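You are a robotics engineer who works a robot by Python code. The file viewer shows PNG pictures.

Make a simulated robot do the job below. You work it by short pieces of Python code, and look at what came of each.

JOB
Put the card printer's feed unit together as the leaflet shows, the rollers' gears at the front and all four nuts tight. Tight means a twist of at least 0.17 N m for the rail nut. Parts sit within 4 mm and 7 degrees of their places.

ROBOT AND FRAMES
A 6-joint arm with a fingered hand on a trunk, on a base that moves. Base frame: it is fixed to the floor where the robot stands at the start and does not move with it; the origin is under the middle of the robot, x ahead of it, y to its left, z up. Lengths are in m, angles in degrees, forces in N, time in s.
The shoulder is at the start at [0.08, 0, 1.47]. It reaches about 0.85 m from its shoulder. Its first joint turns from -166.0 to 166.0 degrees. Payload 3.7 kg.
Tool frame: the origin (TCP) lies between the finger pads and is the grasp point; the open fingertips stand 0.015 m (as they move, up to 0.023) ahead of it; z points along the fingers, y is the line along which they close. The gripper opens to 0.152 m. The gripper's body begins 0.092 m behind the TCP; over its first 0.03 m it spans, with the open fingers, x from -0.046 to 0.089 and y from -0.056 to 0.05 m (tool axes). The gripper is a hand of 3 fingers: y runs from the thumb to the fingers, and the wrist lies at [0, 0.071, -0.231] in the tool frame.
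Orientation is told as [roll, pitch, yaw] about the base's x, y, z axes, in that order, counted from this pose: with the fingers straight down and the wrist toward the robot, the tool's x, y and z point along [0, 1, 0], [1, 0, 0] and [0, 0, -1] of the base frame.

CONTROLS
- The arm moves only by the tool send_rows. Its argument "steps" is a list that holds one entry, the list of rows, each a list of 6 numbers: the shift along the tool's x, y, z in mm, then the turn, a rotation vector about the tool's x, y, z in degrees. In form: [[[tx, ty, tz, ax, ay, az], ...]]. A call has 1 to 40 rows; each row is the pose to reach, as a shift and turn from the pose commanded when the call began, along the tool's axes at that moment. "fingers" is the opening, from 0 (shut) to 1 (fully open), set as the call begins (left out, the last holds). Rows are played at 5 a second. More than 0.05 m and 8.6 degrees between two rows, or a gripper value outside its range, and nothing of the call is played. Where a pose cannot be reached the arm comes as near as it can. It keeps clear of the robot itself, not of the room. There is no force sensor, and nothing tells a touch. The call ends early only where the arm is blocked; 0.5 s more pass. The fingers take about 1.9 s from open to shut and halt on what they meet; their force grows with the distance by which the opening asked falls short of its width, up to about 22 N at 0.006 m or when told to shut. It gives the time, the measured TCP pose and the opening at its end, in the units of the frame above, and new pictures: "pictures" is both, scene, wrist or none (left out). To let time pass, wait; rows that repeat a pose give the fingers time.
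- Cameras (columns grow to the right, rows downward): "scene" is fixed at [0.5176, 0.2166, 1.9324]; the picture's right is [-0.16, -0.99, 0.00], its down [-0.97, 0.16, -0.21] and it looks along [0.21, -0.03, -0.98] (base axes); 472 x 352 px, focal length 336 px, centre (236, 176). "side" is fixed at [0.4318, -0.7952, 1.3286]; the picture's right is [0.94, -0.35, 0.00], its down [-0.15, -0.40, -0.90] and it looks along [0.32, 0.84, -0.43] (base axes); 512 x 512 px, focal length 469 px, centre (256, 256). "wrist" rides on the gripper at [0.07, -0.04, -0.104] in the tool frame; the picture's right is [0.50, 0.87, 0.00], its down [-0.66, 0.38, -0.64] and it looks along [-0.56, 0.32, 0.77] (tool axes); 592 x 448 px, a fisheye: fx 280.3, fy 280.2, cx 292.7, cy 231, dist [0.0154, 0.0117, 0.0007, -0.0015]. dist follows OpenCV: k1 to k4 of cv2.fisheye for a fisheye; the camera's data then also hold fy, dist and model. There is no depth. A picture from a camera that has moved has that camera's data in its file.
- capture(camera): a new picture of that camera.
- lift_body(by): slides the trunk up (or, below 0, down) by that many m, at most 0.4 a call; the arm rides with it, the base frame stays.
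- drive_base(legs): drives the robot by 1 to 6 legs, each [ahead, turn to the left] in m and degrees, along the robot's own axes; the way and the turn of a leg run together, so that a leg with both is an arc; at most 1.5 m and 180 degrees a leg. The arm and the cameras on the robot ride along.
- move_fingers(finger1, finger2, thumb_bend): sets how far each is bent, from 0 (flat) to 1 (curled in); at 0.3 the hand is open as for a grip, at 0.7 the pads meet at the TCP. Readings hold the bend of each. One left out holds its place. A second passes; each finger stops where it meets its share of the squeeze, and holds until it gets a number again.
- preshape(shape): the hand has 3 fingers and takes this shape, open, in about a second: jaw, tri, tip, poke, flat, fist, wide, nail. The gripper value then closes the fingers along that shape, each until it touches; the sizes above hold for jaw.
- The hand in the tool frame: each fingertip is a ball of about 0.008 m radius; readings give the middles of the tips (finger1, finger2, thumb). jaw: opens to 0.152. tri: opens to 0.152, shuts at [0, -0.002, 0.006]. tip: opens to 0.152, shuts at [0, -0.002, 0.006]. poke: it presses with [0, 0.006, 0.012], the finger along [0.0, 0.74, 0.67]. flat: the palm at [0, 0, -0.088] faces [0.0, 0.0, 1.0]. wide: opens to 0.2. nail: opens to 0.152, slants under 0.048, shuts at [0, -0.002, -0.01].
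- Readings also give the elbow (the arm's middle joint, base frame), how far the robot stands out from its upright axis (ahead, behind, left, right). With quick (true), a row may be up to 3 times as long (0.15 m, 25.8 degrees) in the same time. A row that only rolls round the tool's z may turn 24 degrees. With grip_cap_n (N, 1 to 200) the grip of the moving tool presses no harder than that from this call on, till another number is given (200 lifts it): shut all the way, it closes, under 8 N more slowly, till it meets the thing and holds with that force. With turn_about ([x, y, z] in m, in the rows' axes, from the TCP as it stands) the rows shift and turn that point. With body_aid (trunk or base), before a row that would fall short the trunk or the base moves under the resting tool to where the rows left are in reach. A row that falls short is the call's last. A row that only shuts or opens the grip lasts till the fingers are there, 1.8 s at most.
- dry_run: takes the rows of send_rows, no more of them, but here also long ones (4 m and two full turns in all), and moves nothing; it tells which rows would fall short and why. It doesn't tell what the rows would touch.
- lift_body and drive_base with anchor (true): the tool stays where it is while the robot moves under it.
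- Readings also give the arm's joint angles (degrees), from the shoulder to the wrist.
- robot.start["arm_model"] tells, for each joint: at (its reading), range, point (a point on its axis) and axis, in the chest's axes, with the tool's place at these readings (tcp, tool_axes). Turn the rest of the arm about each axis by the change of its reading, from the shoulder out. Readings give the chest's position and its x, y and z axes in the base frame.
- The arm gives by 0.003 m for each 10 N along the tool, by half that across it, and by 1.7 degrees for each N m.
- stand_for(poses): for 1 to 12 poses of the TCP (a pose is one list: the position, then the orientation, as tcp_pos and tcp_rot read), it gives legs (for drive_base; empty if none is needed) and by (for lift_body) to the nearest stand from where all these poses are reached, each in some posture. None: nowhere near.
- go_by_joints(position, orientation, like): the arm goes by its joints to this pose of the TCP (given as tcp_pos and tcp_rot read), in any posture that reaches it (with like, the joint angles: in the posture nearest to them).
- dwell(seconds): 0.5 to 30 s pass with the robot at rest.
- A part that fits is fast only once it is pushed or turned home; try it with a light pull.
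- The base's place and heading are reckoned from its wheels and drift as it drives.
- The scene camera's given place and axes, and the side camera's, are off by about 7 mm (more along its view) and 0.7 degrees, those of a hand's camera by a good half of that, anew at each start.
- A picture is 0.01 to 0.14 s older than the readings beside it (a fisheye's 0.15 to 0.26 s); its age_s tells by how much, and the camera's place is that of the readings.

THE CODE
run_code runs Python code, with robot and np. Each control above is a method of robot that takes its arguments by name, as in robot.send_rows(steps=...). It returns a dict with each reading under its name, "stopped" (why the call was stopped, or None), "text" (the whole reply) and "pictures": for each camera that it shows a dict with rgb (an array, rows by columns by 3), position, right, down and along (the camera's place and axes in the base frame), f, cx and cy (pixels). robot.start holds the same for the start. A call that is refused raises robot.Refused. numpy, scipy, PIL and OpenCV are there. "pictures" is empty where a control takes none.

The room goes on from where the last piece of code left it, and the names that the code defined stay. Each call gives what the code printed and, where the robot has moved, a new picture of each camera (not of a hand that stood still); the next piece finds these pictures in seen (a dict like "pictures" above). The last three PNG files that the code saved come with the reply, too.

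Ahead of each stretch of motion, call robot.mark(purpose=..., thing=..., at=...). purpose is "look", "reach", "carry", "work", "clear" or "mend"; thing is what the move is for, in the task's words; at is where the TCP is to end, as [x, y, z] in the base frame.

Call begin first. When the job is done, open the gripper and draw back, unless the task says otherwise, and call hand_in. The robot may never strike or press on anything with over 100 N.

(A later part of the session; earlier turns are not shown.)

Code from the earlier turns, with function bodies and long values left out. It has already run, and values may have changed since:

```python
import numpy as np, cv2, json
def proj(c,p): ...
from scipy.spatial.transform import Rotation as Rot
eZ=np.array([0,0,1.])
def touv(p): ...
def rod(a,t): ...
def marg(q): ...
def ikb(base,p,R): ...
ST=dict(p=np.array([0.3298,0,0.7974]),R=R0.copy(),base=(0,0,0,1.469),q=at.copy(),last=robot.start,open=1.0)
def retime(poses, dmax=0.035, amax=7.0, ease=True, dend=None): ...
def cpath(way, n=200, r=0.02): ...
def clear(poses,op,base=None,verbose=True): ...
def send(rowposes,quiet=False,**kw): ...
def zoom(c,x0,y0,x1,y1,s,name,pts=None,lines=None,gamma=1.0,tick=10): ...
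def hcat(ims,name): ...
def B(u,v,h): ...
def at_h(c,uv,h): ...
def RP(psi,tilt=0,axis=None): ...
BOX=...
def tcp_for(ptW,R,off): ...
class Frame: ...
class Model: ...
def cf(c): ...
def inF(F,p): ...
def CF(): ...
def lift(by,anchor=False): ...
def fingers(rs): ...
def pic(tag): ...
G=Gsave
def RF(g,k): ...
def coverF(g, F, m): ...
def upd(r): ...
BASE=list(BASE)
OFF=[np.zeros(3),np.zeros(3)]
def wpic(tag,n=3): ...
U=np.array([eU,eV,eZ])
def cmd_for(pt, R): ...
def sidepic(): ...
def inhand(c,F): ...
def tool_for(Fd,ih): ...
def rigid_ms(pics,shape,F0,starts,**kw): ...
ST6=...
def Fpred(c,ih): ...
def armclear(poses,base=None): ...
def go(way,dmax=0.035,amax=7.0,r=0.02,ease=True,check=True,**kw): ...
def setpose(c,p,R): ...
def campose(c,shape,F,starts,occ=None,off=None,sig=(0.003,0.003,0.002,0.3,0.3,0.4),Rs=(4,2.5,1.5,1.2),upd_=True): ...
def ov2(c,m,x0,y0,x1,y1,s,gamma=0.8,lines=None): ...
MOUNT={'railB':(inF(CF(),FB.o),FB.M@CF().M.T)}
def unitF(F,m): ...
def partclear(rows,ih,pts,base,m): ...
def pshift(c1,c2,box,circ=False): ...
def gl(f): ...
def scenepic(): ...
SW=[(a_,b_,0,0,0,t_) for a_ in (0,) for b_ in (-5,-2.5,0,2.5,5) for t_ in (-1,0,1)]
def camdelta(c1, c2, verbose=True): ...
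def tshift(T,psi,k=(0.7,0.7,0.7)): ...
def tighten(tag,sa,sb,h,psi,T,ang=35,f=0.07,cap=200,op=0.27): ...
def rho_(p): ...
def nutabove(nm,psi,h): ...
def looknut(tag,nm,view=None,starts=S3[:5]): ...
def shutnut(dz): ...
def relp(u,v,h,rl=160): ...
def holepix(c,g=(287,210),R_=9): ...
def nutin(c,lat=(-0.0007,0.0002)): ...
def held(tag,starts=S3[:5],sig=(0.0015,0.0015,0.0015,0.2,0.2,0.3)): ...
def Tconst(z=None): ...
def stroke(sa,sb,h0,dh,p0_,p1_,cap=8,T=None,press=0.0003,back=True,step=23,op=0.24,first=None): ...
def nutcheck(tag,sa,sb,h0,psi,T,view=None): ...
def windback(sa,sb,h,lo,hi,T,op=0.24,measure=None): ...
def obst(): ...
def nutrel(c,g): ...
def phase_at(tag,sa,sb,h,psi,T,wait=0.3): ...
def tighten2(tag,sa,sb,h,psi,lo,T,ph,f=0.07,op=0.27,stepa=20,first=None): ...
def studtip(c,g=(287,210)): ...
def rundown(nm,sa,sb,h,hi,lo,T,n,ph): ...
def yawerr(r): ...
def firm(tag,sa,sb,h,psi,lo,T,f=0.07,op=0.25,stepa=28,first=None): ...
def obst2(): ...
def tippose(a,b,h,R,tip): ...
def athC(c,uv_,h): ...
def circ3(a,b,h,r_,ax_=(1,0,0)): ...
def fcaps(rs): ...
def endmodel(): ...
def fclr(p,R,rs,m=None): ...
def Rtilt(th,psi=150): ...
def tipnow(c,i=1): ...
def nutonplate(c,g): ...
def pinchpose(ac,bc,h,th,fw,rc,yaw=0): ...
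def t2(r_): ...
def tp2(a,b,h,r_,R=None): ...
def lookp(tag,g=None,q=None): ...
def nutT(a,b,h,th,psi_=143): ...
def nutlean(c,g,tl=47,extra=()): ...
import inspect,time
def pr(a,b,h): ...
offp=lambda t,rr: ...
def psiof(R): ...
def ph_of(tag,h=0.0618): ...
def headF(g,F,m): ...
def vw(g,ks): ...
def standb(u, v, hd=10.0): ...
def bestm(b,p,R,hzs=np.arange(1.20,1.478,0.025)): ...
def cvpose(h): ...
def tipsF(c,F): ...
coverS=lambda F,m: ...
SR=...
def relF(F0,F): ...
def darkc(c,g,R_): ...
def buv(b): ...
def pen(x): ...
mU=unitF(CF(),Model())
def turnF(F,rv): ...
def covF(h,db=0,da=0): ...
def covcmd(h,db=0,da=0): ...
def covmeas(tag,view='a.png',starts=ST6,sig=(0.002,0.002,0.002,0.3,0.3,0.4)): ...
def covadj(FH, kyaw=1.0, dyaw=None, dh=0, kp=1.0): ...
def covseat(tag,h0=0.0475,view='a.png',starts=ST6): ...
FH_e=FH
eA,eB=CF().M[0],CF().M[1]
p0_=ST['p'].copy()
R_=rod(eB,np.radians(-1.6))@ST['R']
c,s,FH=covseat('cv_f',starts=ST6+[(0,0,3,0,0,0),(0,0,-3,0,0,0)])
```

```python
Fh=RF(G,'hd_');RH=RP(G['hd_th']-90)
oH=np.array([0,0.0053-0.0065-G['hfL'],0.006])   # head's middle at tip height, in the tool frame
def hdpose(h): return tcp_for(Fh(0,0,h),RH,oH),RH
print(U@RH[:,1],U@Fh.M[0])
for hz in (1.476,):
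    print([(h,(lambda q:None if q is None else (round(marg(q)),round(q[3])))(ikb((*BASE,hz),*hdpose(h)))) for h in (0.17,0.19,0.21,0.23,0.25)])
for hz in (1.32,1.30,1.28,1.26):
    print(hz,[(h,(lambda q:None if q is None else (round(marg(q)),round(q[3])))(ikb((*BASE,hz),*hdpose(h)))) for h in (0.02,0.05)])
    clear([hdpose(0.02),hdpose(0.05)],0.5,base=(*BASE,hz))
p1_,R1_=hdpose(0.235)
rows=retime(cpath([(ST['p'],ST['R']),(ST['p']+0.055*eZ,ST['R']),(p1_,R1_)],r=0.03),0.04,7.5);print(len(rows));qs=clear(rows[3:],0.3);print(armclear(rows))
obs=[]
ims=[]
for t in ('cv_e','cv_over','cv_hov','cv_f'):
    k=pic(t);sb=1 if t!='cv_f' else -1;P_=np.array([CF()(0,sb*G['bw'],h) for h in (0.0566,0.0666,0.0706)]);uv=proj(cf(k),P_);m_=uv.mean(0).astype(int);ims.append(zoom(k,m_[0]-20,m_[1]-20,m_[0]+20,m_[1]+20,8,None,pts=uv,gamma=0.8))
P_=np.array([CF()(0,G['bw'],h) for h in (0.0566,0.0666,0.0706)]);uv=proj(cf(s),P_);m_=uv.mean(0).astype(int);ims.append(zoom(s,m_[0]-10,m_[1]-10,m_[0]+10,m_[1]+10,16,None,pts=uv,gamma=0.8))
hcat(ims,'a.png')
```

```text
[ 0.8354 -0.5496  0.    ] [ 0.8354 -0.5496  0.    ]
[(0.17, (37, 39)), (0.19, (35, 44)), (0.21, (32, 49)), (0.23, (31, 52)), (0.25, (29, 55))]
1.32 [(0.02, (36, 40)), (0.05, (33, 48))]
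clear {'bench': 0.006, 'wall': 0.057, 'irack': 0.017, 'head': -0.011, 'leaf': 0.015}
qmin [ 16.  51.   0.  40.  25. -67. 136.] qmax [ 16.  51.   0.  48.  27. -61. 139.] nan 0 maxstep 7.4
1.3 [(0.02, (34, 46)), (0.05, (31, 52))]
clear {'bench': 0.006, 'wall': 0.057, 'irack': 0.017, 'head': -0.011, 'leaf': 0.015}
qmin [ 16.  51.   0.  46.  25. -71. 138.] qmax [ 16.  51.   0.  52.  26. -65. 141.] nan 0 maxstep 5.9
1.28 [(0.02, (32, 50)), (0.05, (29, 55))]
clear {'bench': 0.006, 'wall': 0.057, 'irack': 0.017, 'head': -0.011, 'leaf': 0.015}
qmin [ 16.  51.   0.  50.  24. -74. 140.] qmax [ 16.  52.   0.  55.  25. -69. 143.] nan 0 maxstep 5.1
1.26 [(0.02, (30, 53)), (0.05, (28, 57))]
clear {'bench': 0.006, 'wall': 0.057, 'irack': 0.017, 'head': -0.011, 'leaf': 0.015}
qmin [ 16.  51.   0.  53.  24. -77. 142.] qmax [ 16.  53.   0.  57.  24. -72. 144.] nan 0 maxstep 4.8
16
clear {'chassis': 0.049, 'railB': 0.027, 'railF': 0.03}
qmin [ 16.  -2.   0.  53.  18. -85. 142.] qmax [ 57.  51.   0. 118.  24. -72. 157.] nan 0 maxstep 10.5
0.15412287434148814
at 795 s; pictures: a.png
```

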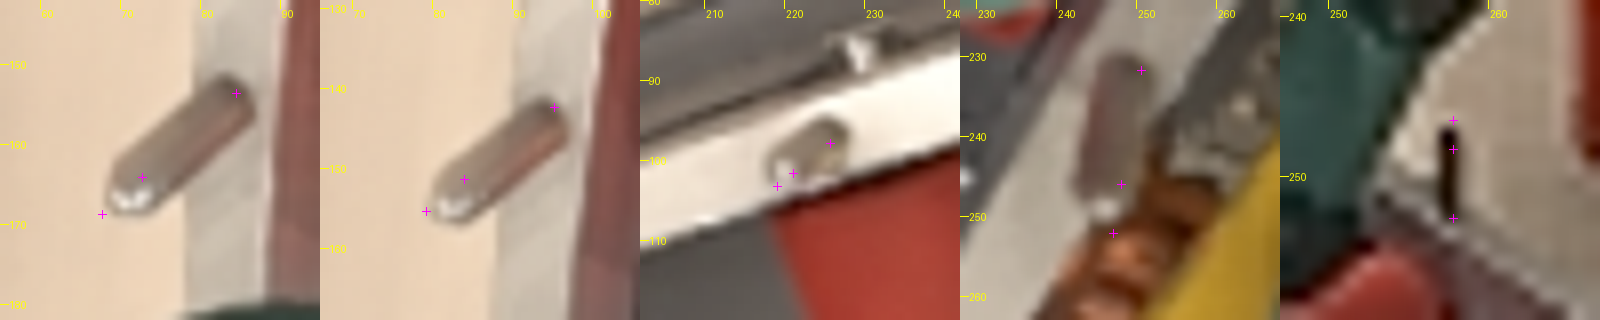

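```python
MOUNT_cover=FH_e
def unit2(F,m):
    unitF(F,m);F2=Frame(0,0,0);F2.o=F(0.001,-0.0613,0.0474);F2.M=F.M.copy();coverF(G,F2,m);return m
mU=unit2(CF(),Model())
OFF[0],OFF[1]=offp([0,-1,-2],[0,0,0])
p1_,R1_=cmd_for(*hdpose(0.212))
robot.mark(purpose='reach',thing='print head',at=hdpose(0.021)[0].tolist())
r=go([(ST['p']+0.055*eZ,ST['R']),(p1_,R1_)],dmax=lambda p:0.016 if touv(p)[2]<0.085 else 0.042,amax=7.5,r=0.03,grip_cap_n=14)
r=fingers([0.019,0.019,0.071])
r=lift(-0.16)
headS=lambda F,m:headF(G,F,m)
time.sleep(0.8);c=wpic('hd_low');s=sidepic();sc=scenepic()
campose(c,headS,Fh,ST6+SW,sig=(0.003,0.003,0.003,0.3,0.3,0.5));print(tipsF(c,Fh))
hcat([ov2(c,headS(Fh,Model()),150,30,450,330,2.7),zoom(s,205,130,305,230,8,None,gamma=0.7)],'a.png')
```

```text
t 798.7 stop None err [ 2.2 -0.5 -1.3] rot 0.36 open 0.035 bend [0.66, 0.66, 0.53] q [15.5, 51.5, 0.0, 47.8, 25.4, -67.9, 139.3] hz 1.4761
bend [0.72, 0.71, 0.36] [[0.0109, 0.0065, -0.0048], [-0.0111, 0.0079, -0.0047], [-0.0002, -0.0644, 0.004]]
t 802.5 stop None err [3.1 0.4 1.2] rot 0.42 open 0.0729 bend [0.64, 0.64, 0.37] q [15.5, 51.4, 0.0, 48.0, 25.4, -67.9, 139.3] hz 1.3174
scores [435, 434, 434, 434, 434, 434, 434, 434, 431, 357, 322, 321, 320, 317, 316, 312, 311, 309, 308, 299, 279, 256, 238, 223, 201, 201, 151]
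hd_low true-cmd [-0.9 -0.8 -0.6] [-0.02  0.4   0.22]
[[37.7, 16.6, 52.9], [38.1, -17.1, 53.1], [-47.6, -0.8, 53.5]]
at 802 s; pictures: scene, wrist, side, a.png
```

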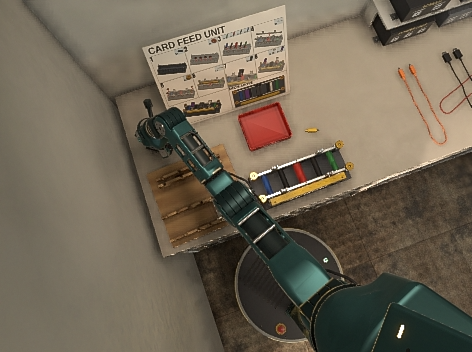

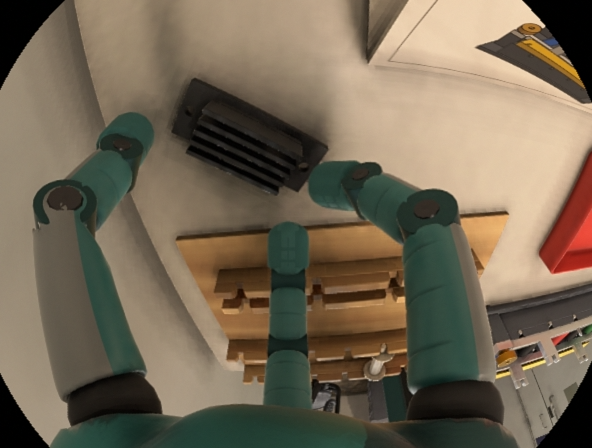

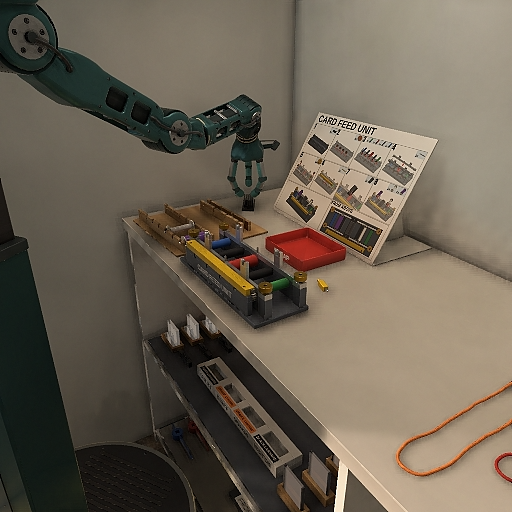

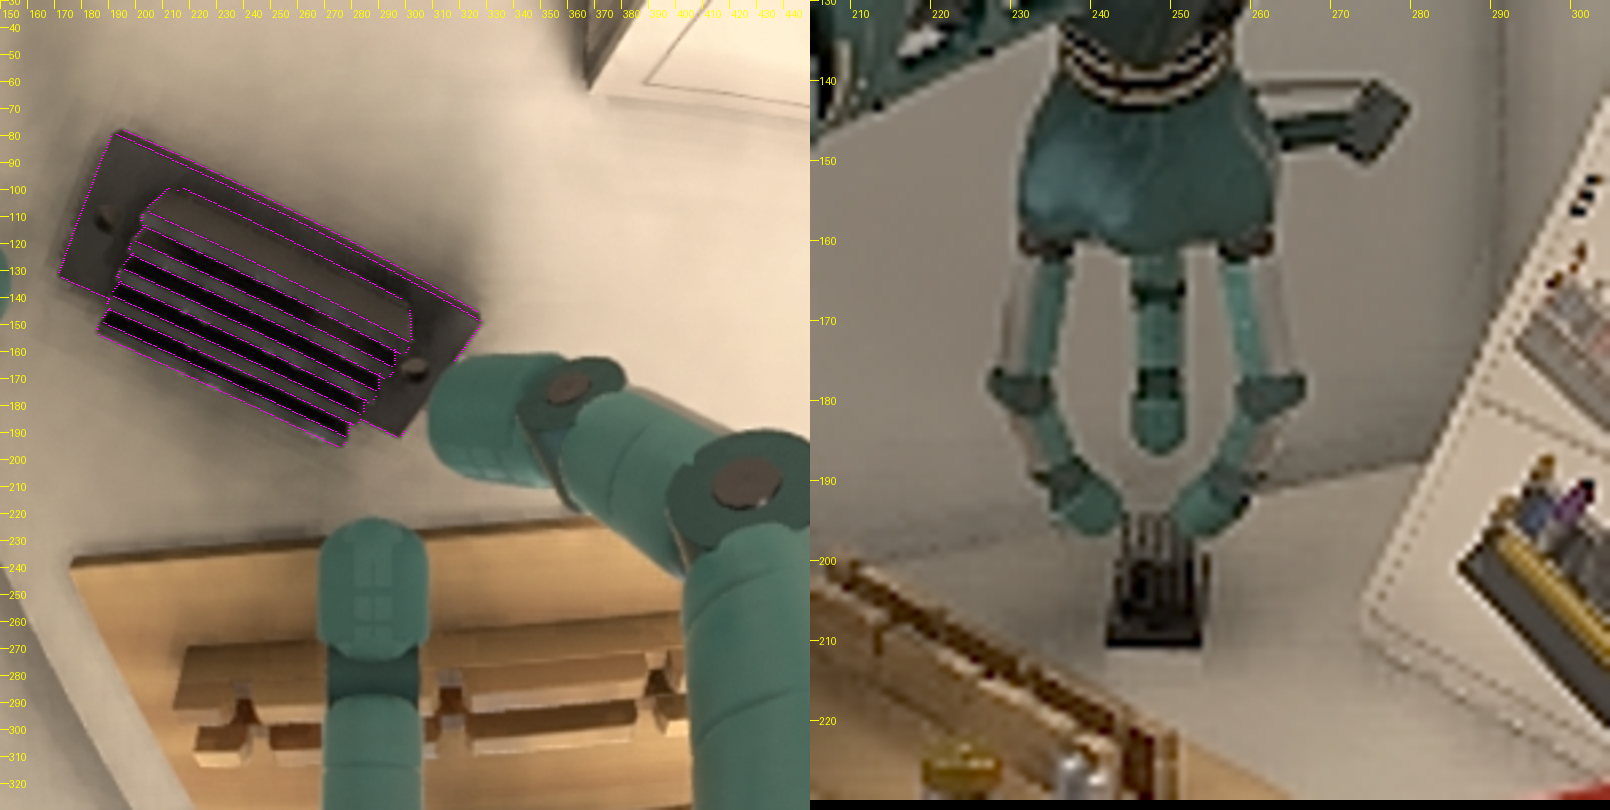

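```python
print(c['last']['fingertips'])
print('holes',[(inF(Fh,B(*at_h(cf(c),g_,G['bz']+G['hT'])))*1000).round(1) for g_ in ((189.3,110.3),(303.6,167))])
r=go([cmd_for(*hdpose(0.035)),cmd_for(*hdpose(0.0215))],dmax=0.011,r=0.003)
time.sleep(0.8);c=wpic('hd_down');s=sidepic()
campose(c,headS,Fh,ST6,sig=(0.002,0.002,0.002,0.3,0.3,0.5));print(tipsF(c,Fh))
hcat([ov2(c,headS(Fh,Model()),130,60,370,280,3.6),zoom(s,215,165,285,225,12,None,gamma=0.7)],'a.png')
```

```text
[[0.0169, 0.0097, 0.0064], [-0.0168, 0.01, 0.0063], [-0.0001, -0.0757, 0.0064]]
holes [array([-38.5,   0.1,   4.8]), array([37.7, -0.1,  4.8])]
t 803.8 stop None err [ 0.7 -0.7 -0.4] rot 0.45 open 0.0729 bend [0.64, 0.64, 0.37] q [15.4, 51.7, 0.0, 40.4, 26.1, -61.4, 136.6] hz 1.3174
scores [488, 487, 487, 486, 486, 484, 476, 381, 334, 286, 274, 237]
hd_down true-cmd [-1.  -2.7 -1.3] [-0.44  0.45 -0.14]
[[39.7, 15.2, 20.3], [39.8, -18.5, 20.6], [-45.8, -1.3, 20.1]]
at 804 s; pictures: scene, wrist, side, a.png
```

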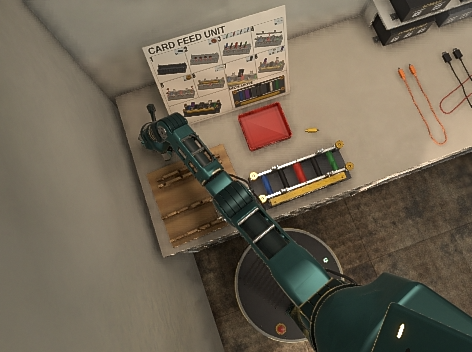

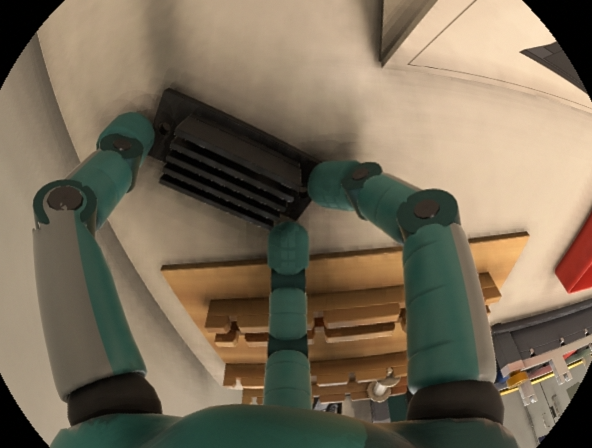

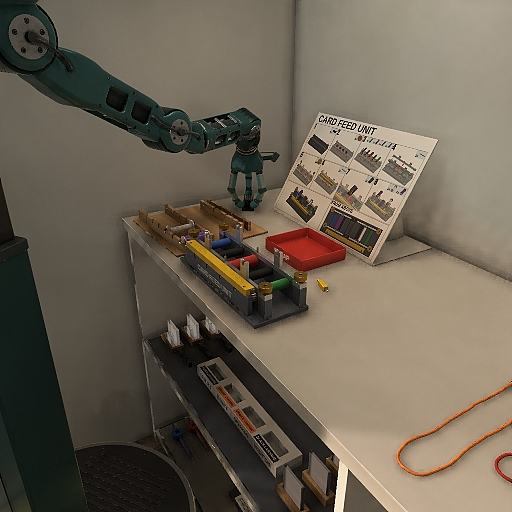

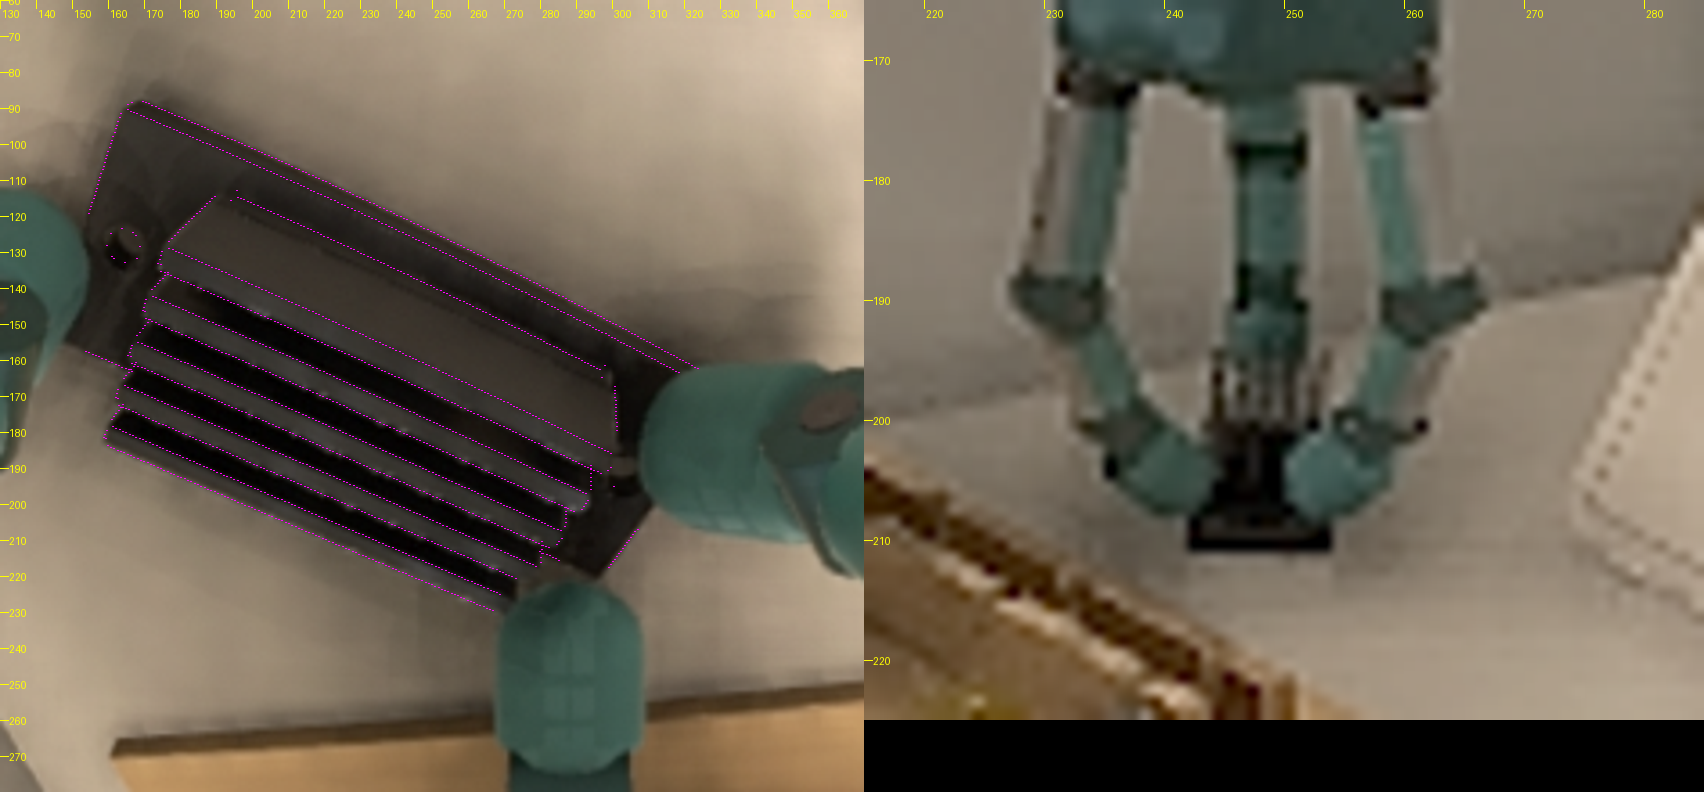

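```python
p1=ST['p']+np.array([-0.0018,0.0015,0.001])@Fh.M
r=send([(p1,ST['R'])])
r=robot.move_fingers(finger1=0.70,finger2=0.70,thumb_bend=0.475);upd(r);print(r['bend'],r['fingertips'])
time.sleep(0.8);c=wpic('hd_shut');s=sidepic()
campose(c,headS,Fh,ST6,sig=(0.002,0.002,0.002,0.3,0.3,0.5),upd_=False);print(tipsF(c,Fh))
hcat([ov2(c,headS(Fh,Model()),130,60,370,280,3.6),zoom(s,215,165,285,225,12,None,gamma=0.7)],'a.png')
```

```text
t 804.4 stop None err [ 1.5 -0.7  0. ] rot 0.48 open 0.0729 bend [0.64, 0.64, 0.37] q [15.4, 52.6, 0.0, 38.9, 26.3, -60.8, 136.2] hz 1.3173
[0.66, 0.66, 0.44] [[0.0117, 0.0079, 0.0086], [-0.0117, 0.0068, 0.0081], [-0.0003, -0.0598, 0.0073]]
scores [336, 335, 334, 334, 330, 322, 321, 284, 277, 275, 200, 178]
hd_shut true-cmd [-2.6 -1.8 -1.7] [-0.86 -0.05 -0.36]
[[34.5, 11.3, 18.8], [33.1, -12.1, 19.4], [-33.4, -0.0, 19.1]]
at 806 s; pictures: scene, wrist, side, a.png
```

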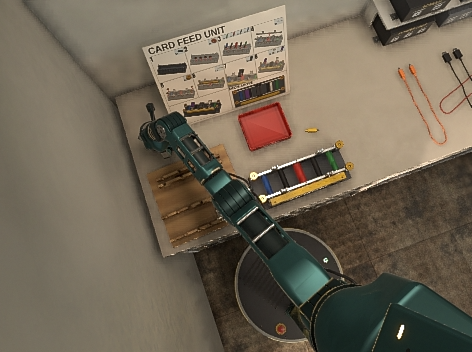

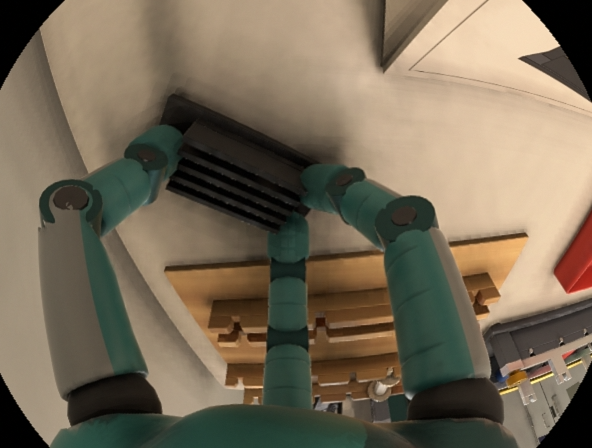

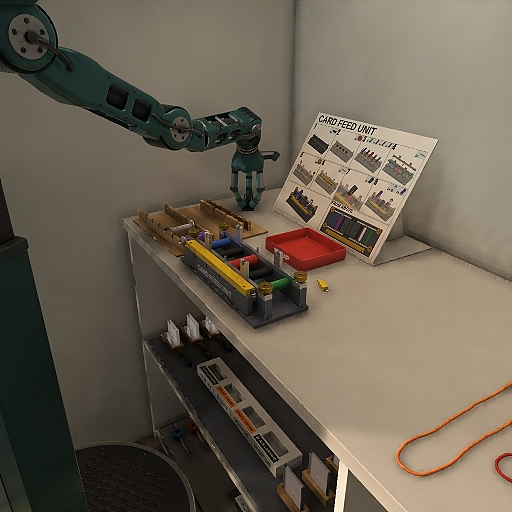

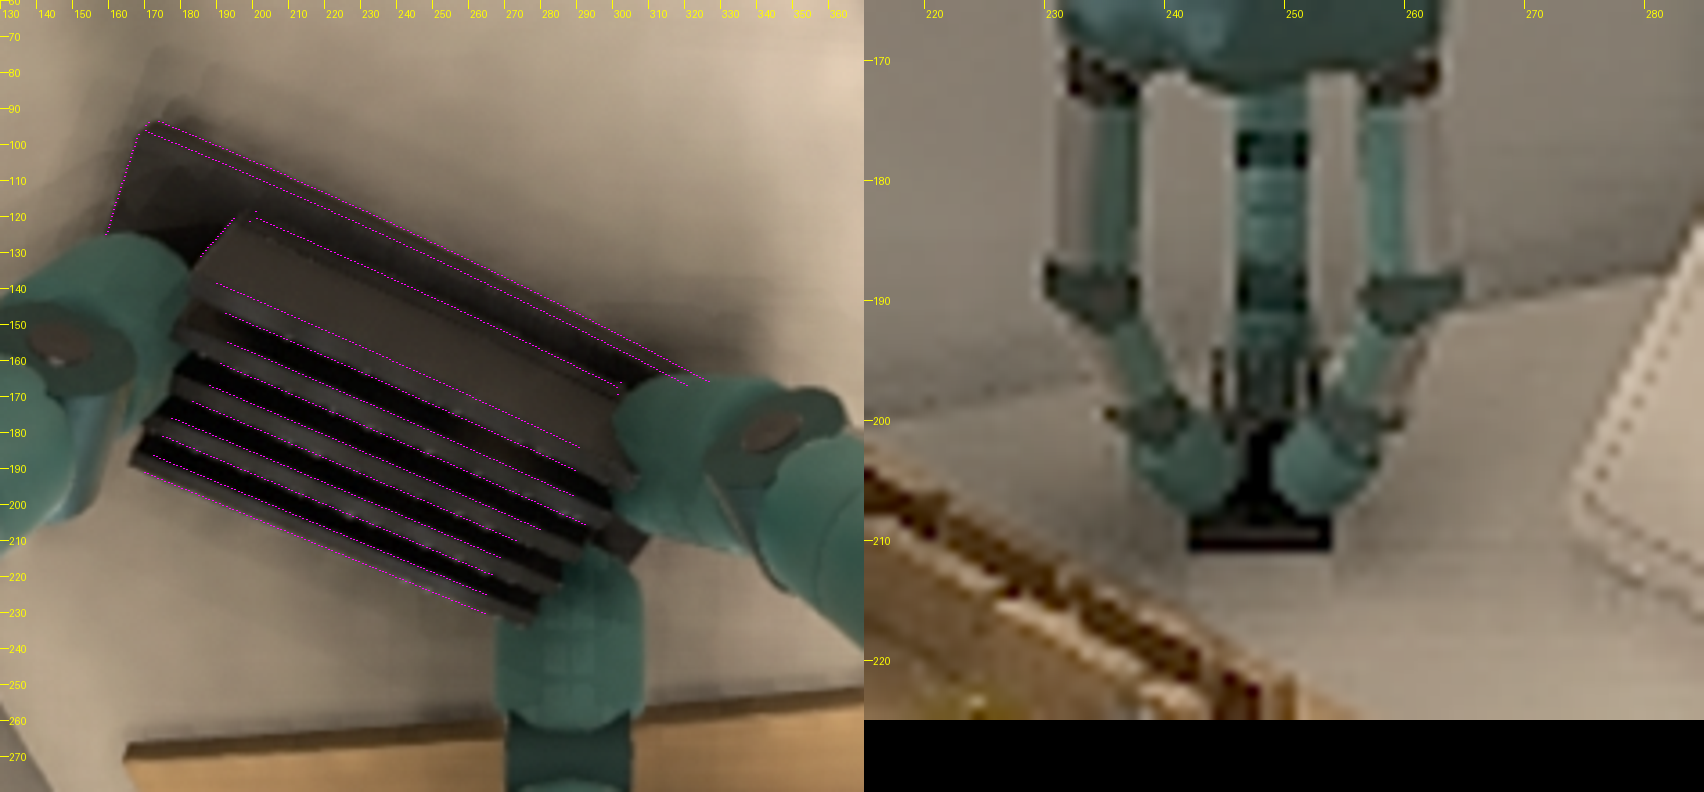

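```python
ihH=inhand(c,Fh);BOX.pop('head',None)
def hdF(h,da=0,db=0):   # head over the rails' pins; its +a end (fingers) at the front
    F=CF();F2=Frame(0,0,0);F2.o=F(da,db,h);F2.M=np.array([-F.M[1],F.M[0],F.M[2]]);return F2
robot.mark(purpose='carry',thing='print head',at=tool_for(hdF(0.061),ihH)[0].tolist())
p0_=ST['p'].copy()
r=send([(p0_+eZ*z,ST['R']) for z in (0.002,0.005,0.010,0.017)]);print(r['fingertips'])
time.sleep(0.8);c=wpic('hd_lift');setpose(c,c['cp']+OFF[0],Rot.from_rotvec(OFF[1]).as_matrix()@c['cR'])
SH=[(0,0,0,0,0,0),(0,0,1.5,0,0,0),(0,0,-1.5,0,0,0),(0,0,0,2,0,0),(0,0,0,-2,0,0),(0,0,0,0,2,0),(0,0,0,0,-2,0),(0,1,0,0,0,0),(0,-1,0,0,0,0)]
FH=rigid_ms([c],headS,Fpred(c,ihH),SH,sig=(0.003,0.003,0.003,3,3,3));print(relF(Fpred(c,ihH),FH),tipsF(c,FH))
ov2(c,headS(FH,Model()),130,60,370,280,3.6).save('a.png')
```

```text
t 807.0 stop None err [ 1.8 -1.1 -0.5] rot 0.54 open 0.0531 bend [0.66, 0.65, 0.44] q [15.4, 52.3, 0.0, 43.2, 25.3, -64.5, 138.2] hz 1.3173
[[0.0131, 0.0068, 0.009], [-0.0128, 0.0071, 0.0095], [-0.0003, -0.0598, 0.0073]]
scores [358, 358, 358, 358, 358, 358, 358, 358, 320]
(array([-0.3, -0. , -0.5]), array([-0.07,  1.88, -0.35])) [[33.0, 12.9, 19.9], [33.2, -13.0, 19.6], [-33.7, -0.3, 18.5]]
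at 807 s; pictures: scene, wrist, side, a.png
```

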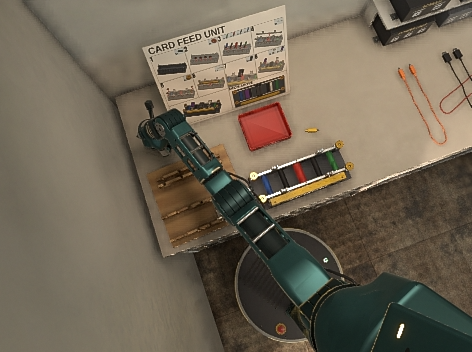

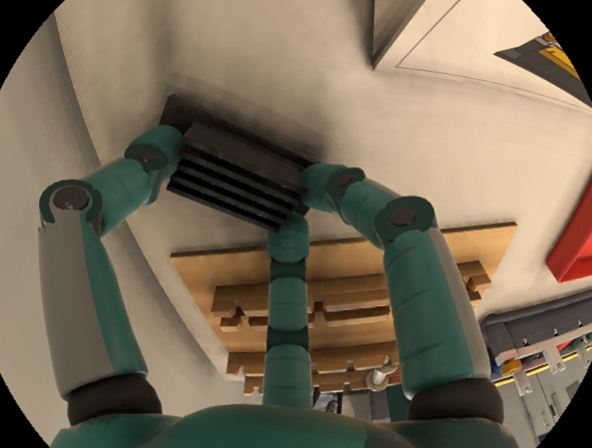

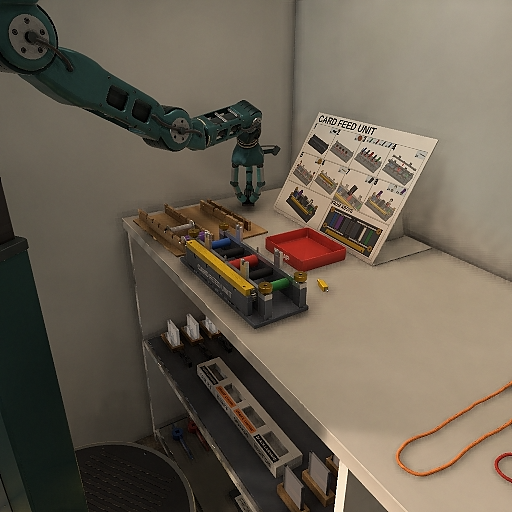

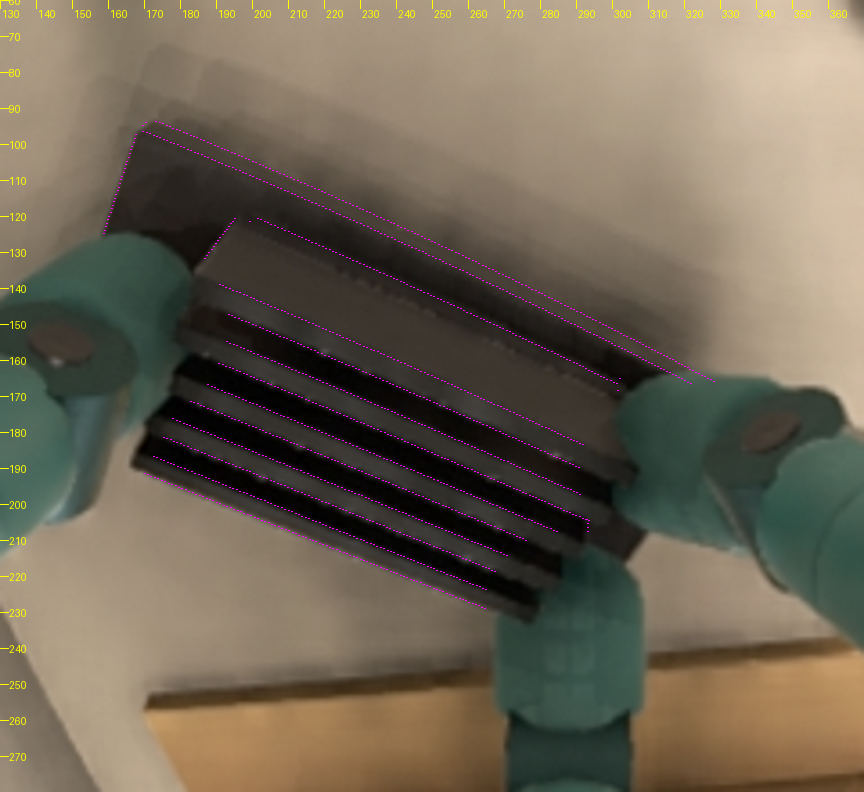

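```python
ihH=inhand(c,FH)
r=lift(0.13);print(r['fingertips'])
t_=np.array(r['fingertips']);assert abs(t_[0,0])<0.0142 and abs(t_[1,0])<0.0142
OFF[0],OFF[1]=offp([-0.5,-1,-1],[-0.9,0,0.4])
def hdcmd(h,**k): return cmd_for(*tool_for(hdF(h,**k),ihH))
hpts=np.array([[a,b,h] for a in np.linspace(-0.044,0.044,5) for b in (-0.018,0,0.018) for h in (0,0.005)])
pe,Re=hdcmd(0.078);pm,Rm=hdcmd(0.122,da=-0.012,db=0.006)
rows=retime(cpath([(ST['p'],ST['R']),(pm,Rm),(pe,Re)],r=0.02),np.array([0.034 if touv(p)[2]>0.128 else 0.012 for p,R in cpath([(ST['p'],ST['R']),(pm,Rm),(pe,Re)],r=0.02)[1:]]),6)
print(len(rows),partclear(rows,ihH,hpts,ST['base'],mU));qs=clear(rows,0.3);assert min(marg(q) for q in qs)>2
r=send(rows);print(r['fingertips'])
def hdmeas(tag,view='a.png',starts=ST6):
    time.sleep(0.7);c=wpic(tag);s=sidepic();setpose(c,c['cp']+OFF[0],Rot.from_rotvec(OFF[1]).as_matrix()@c['cR']);occ=headS(Fpred(c,ihH),Model())
    campose(c,unit2,CF(),starts,occ=occ,sig=(0.002,0.002,0.002,0.3,0.3,0.4))
    FH=rigid_ms([c,s],headS,Fpred(c,ihH),SH[:7],sig=(0.002,0.002,0.002,2,2,2),occ=mU)
    print('vs in-hand',relF(Fpred(c,ihH),FH));print('holes (front, back) vs pins',[(inF(CF(),FH(sa*0.0381-0.0004,0,0))*1000-[0,-sa*38.2,0]).round(1).tolist() for sa in (1,-1)],'rot',np.degrees(CF().M@Rot.from_matrix(FH.M.T@hdF(0).M).as_rotvec()).round(2),'tips',tipsF(c,CF()))
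    m_=headS(FH,unit2(CF(),Model()));hcat([ov2(c,m_,110,40,400,310,2.9),ov2(s,m_,200,205,290,290,9.2)],view);return c,s,FH
c,s,FH=hdmeas('hd_over',starts=ST6+SW)
```

```text
t 809.2 stop None err [ 3.3 -0.5 -2.4] rot 0.54 open 0.0531 bend [0.66, 0.65, 0.44] q [15.4, 52.5, 0.0, 42.8, 25.4, -64.4, 138.1] hz 1.4443
[[0.0131, 0.0068, 0.009], [-0.0128, 0.0071, 0.0095], [-0.0003, -0.0598, 0.0073]]
18 (np.float64(0.01816645989636883), np.float64(0.18266796291225953))
clear {'chassis': 0.023, 'railB': 0.02, 'railF': 0.001}
qmin [ 16.  -2.   0.  53.  15. -93. 142.] qmax [ 65.  48.   0. 126.  24. -69. 162.] nan 0 maxstep 12.6
t 813.1 stop None err [ 0.9  0.  -1.8] rot 0.59 open 0.053 bend [0.66, 0.65, 0.44] q [64.9, -1.5, 0.0, 118.8, 18.6, -84.1, 153.5] hz 1.4443
[[0.0131, 0.0068, 0.009], [-0.0128, 0.0071, 0.0095], [-0.0003, -0.0598, 0.0073]]
scores [798, 746, 741, 741, 738, 738, 727, 720, 717, 715, 599, 581, 448, 435, 432, 426, 425, 409, 369, 354, 350, 345, 330, 327, 314, 297, 284]
hd_over true-cmd [-3.6  0.4 -0.2] [-0.83  0.12  0.51]
scores [497, 496, 495, 495, 495, 495, 495]
vs in-hand (array([-0. , -0. , -0.3]), array([-0.44, -0.26,  0.26]))
holes (front, back) vs pins [[-3.0, 2.1, 78.7], [-3.5, 1.9, 78.4]] rot [-0.19  0.55  0.37] tips [[9.8, -31.5, 98.6], [-16.1, -31.7, 98.4], [-3.5, 35.2, 97.3]]
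at 813 s; pictures: scene, wrist, side, a.png
```

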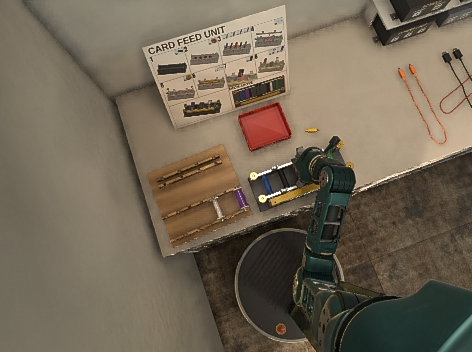

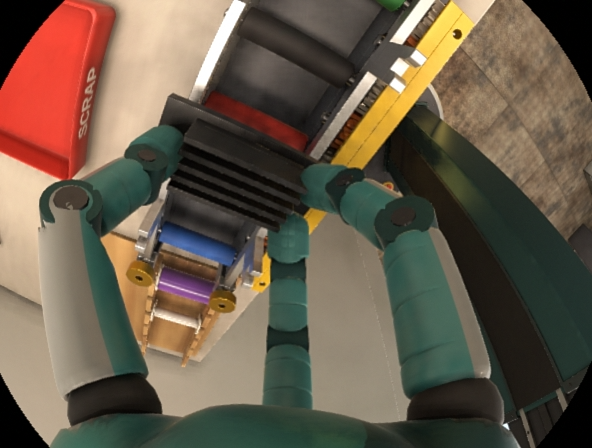

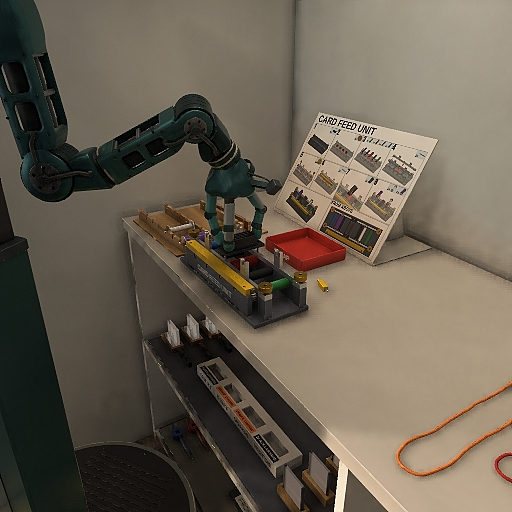

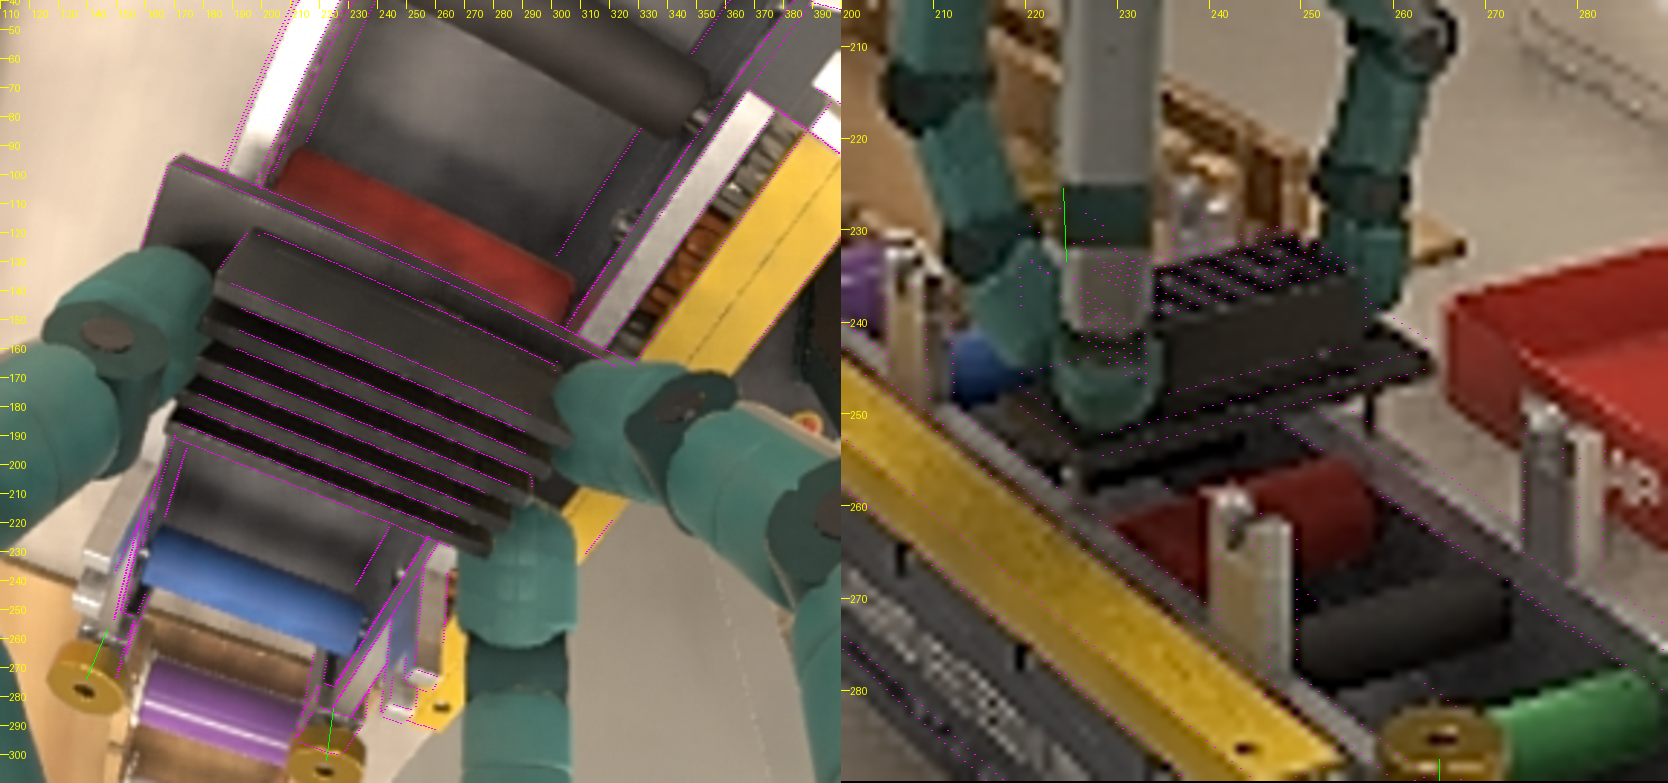

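```python
print(MOUNT)
for t,uv,h in (('cv_e',(71.3,166.5),0.068),('cv_over',(82.5,153.7),0.068),('cv_hov',(220,101.5),0.068),('cv_e',(83.7,154.5),0.0566),('cv_over',(94,144.3),0.0566),('cv_hov',(225.3,97.3),0.0566),('cv_f',(246,248.5),0.068),('cv_f',(248,232.3),0.0566)):
    print(t,athC(pic(t),uv,h).round(1))
ims=[]
for t in ('n4_t1_un','n4_t2_un','n4_e','n4_h','n4_38','nD_v_un'):
    k=pic(t);P_=np.array([CF()(0,-G['bw'],h) for h in (0.0566,0.0686)]);uv=proj(cf(k),P_);m_=uv.mean(0).astype(int);print(t,uv.round(1).tolist())
    if 14<m_[0]<578 and 14<m_[1]<430: ims.append(zoom(k,m_[0]-14,m_[1]-14,m_[0]+14,m_[1]+14,10,None,pts=uv,gamma=0.8))
hcat(ims,'a.png')
P_=np.array([CF()(0,sb*G['bw'],h) for sb in (-1,1) for h in (0.0566,0.0686)]+[FH(sa*0.0381-0.0004,0,0) for sa in (1,-1)]);zoom(s,215,235,270,275,20,'b.png',pts=proj(cf(s),P_),gamma=0.5)
```

```text
{'railB': (array([-0.0003,  0.0385,  0.0474]), array([[-1.    ,  0.0025, -0.0006],
       [-0.0025, -1.    ,  0.0035],
       [-0.0006,  0.0035,  1.    ]])), 'railF': (array([ 0.0002, -0.0375,  0.0474]), array([[-1.    , -0.0018, -0.0014],
       [ 0.0018, -1.    ,  0.0096],
       [-0.0014,  0.0096,  1.    ]]))}
cv_e [-0.3 38.  68. ]
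cv_over [-0.5 38.1 68. ]
cv_hov [-0.1 38.7 68. ]
cv_e [-0.7 38.7 56.6]
cv_over [-1.4 38.9 56.6]
cv_hov [-0.1 38.7 56.6]
cv_f [ -0.6 -37.5  68. ]
cv_f [ -1.  -37.2  56.6]
n4_t1_un [[557.5, 156.0], [570.4, 166.0]]
n4_t2_un [[531.6, 217.7], [541.3, 229.2]]
n4_e [[551.9, 152.6], [564.7, 162.1]]
n4_h [[415.9, 318.9], [419.4, 330.8]]
n4_38 [[334.5, 343.1], [335.6, 354.9]]
nD_v_un [[263.1, -164.5], [260.1, -181.1]]
at 813 s; pictures: a.png, b.png
```

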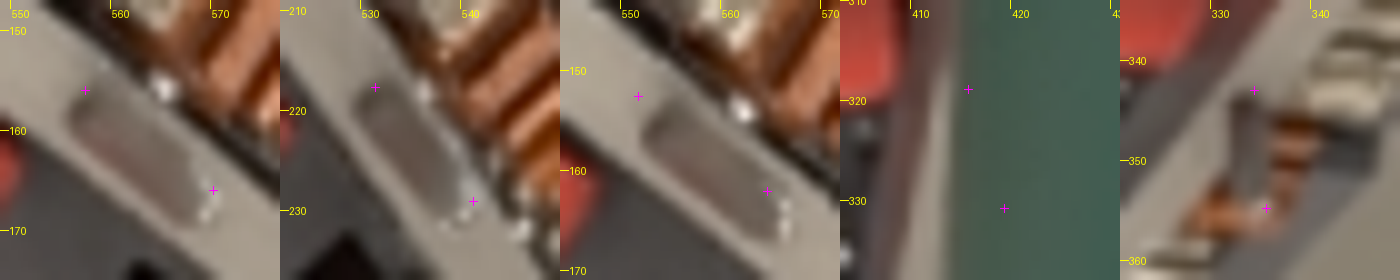

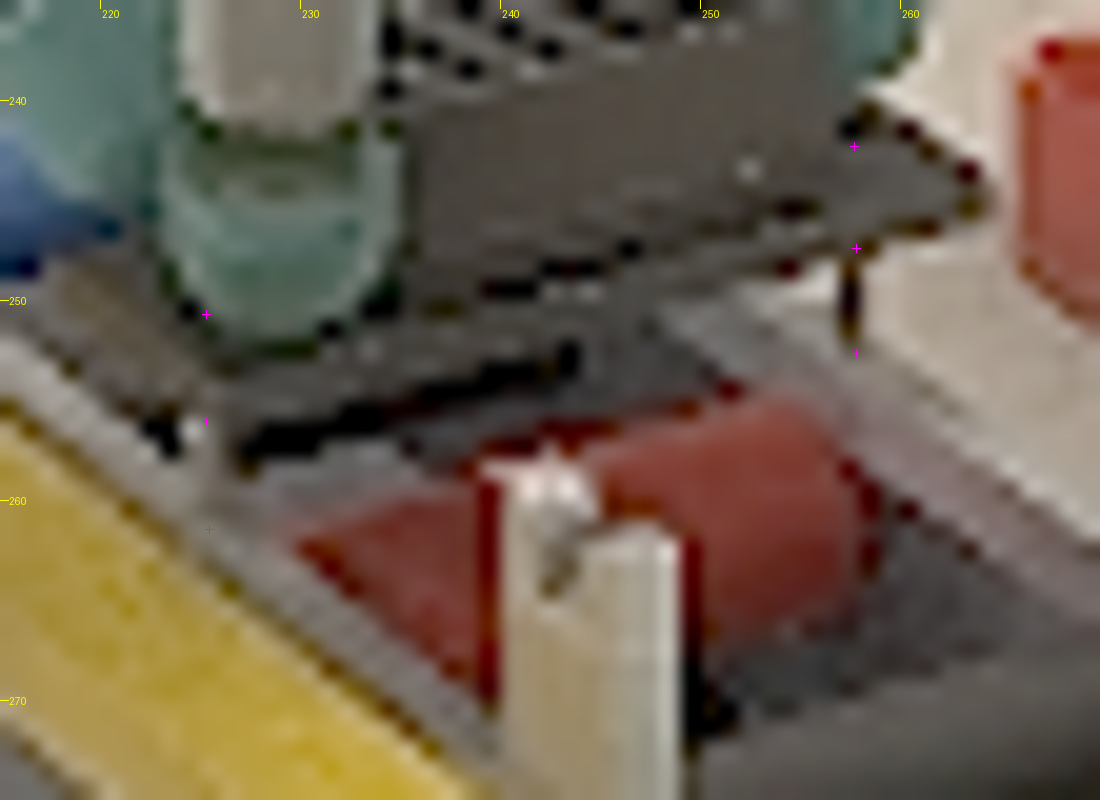

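```python
ihH=inhand(c,FH)
pe,Re=hdcmd(0.0718,da=-0.00045,db=0.00005);print(np.degrees(Rot.from_matrix(Re@ST['R'].T).as_rotvec())@U.T,U@(pe-ST['p'])*1000)
r=go([(pe,Re)],dmax=0.004)
c,s,FH=hdmeas('hd_a')
```

```text
[ 0.1952 -0.547  -0.3746] [ 2.3445 -1.5685 -6.8265]
t 814.2 stop None err [ 0.8  0.5 -2.2] rot 0.56 open 0.053 bend [0.66, 0.65, 0.44] q [65.1, -2.2, 0.0, 118.0, 18.1, -82.1, 152.9] hz 1.4443
scores [741, 739, 738, 737, 737, 575, 554, 507, 377, 343, 284, 274]
hd_a true-cmd [-1.5 -0.7 -1.6] [-0.61  0.04  0.57]
scores [494, 491, 490, 490, 490, 488, 487]
vs in-hand (array([-0.1, -0.1, -0.3]), array([ 0.06,  0.34, -0.16]))
holes (front, back) vs pins [[1.5, -0.4, 69.9], [1.6, -0.6, 70.6]] rot [ 0.56 -0.14 -0.11] tips [[14.3, -34.2, 90.5], [-11.6, -34.3, 89.9], [1.4, 32.5, 89.5]]
at 814 s; pictures: scene, wrist, side, a.png
```

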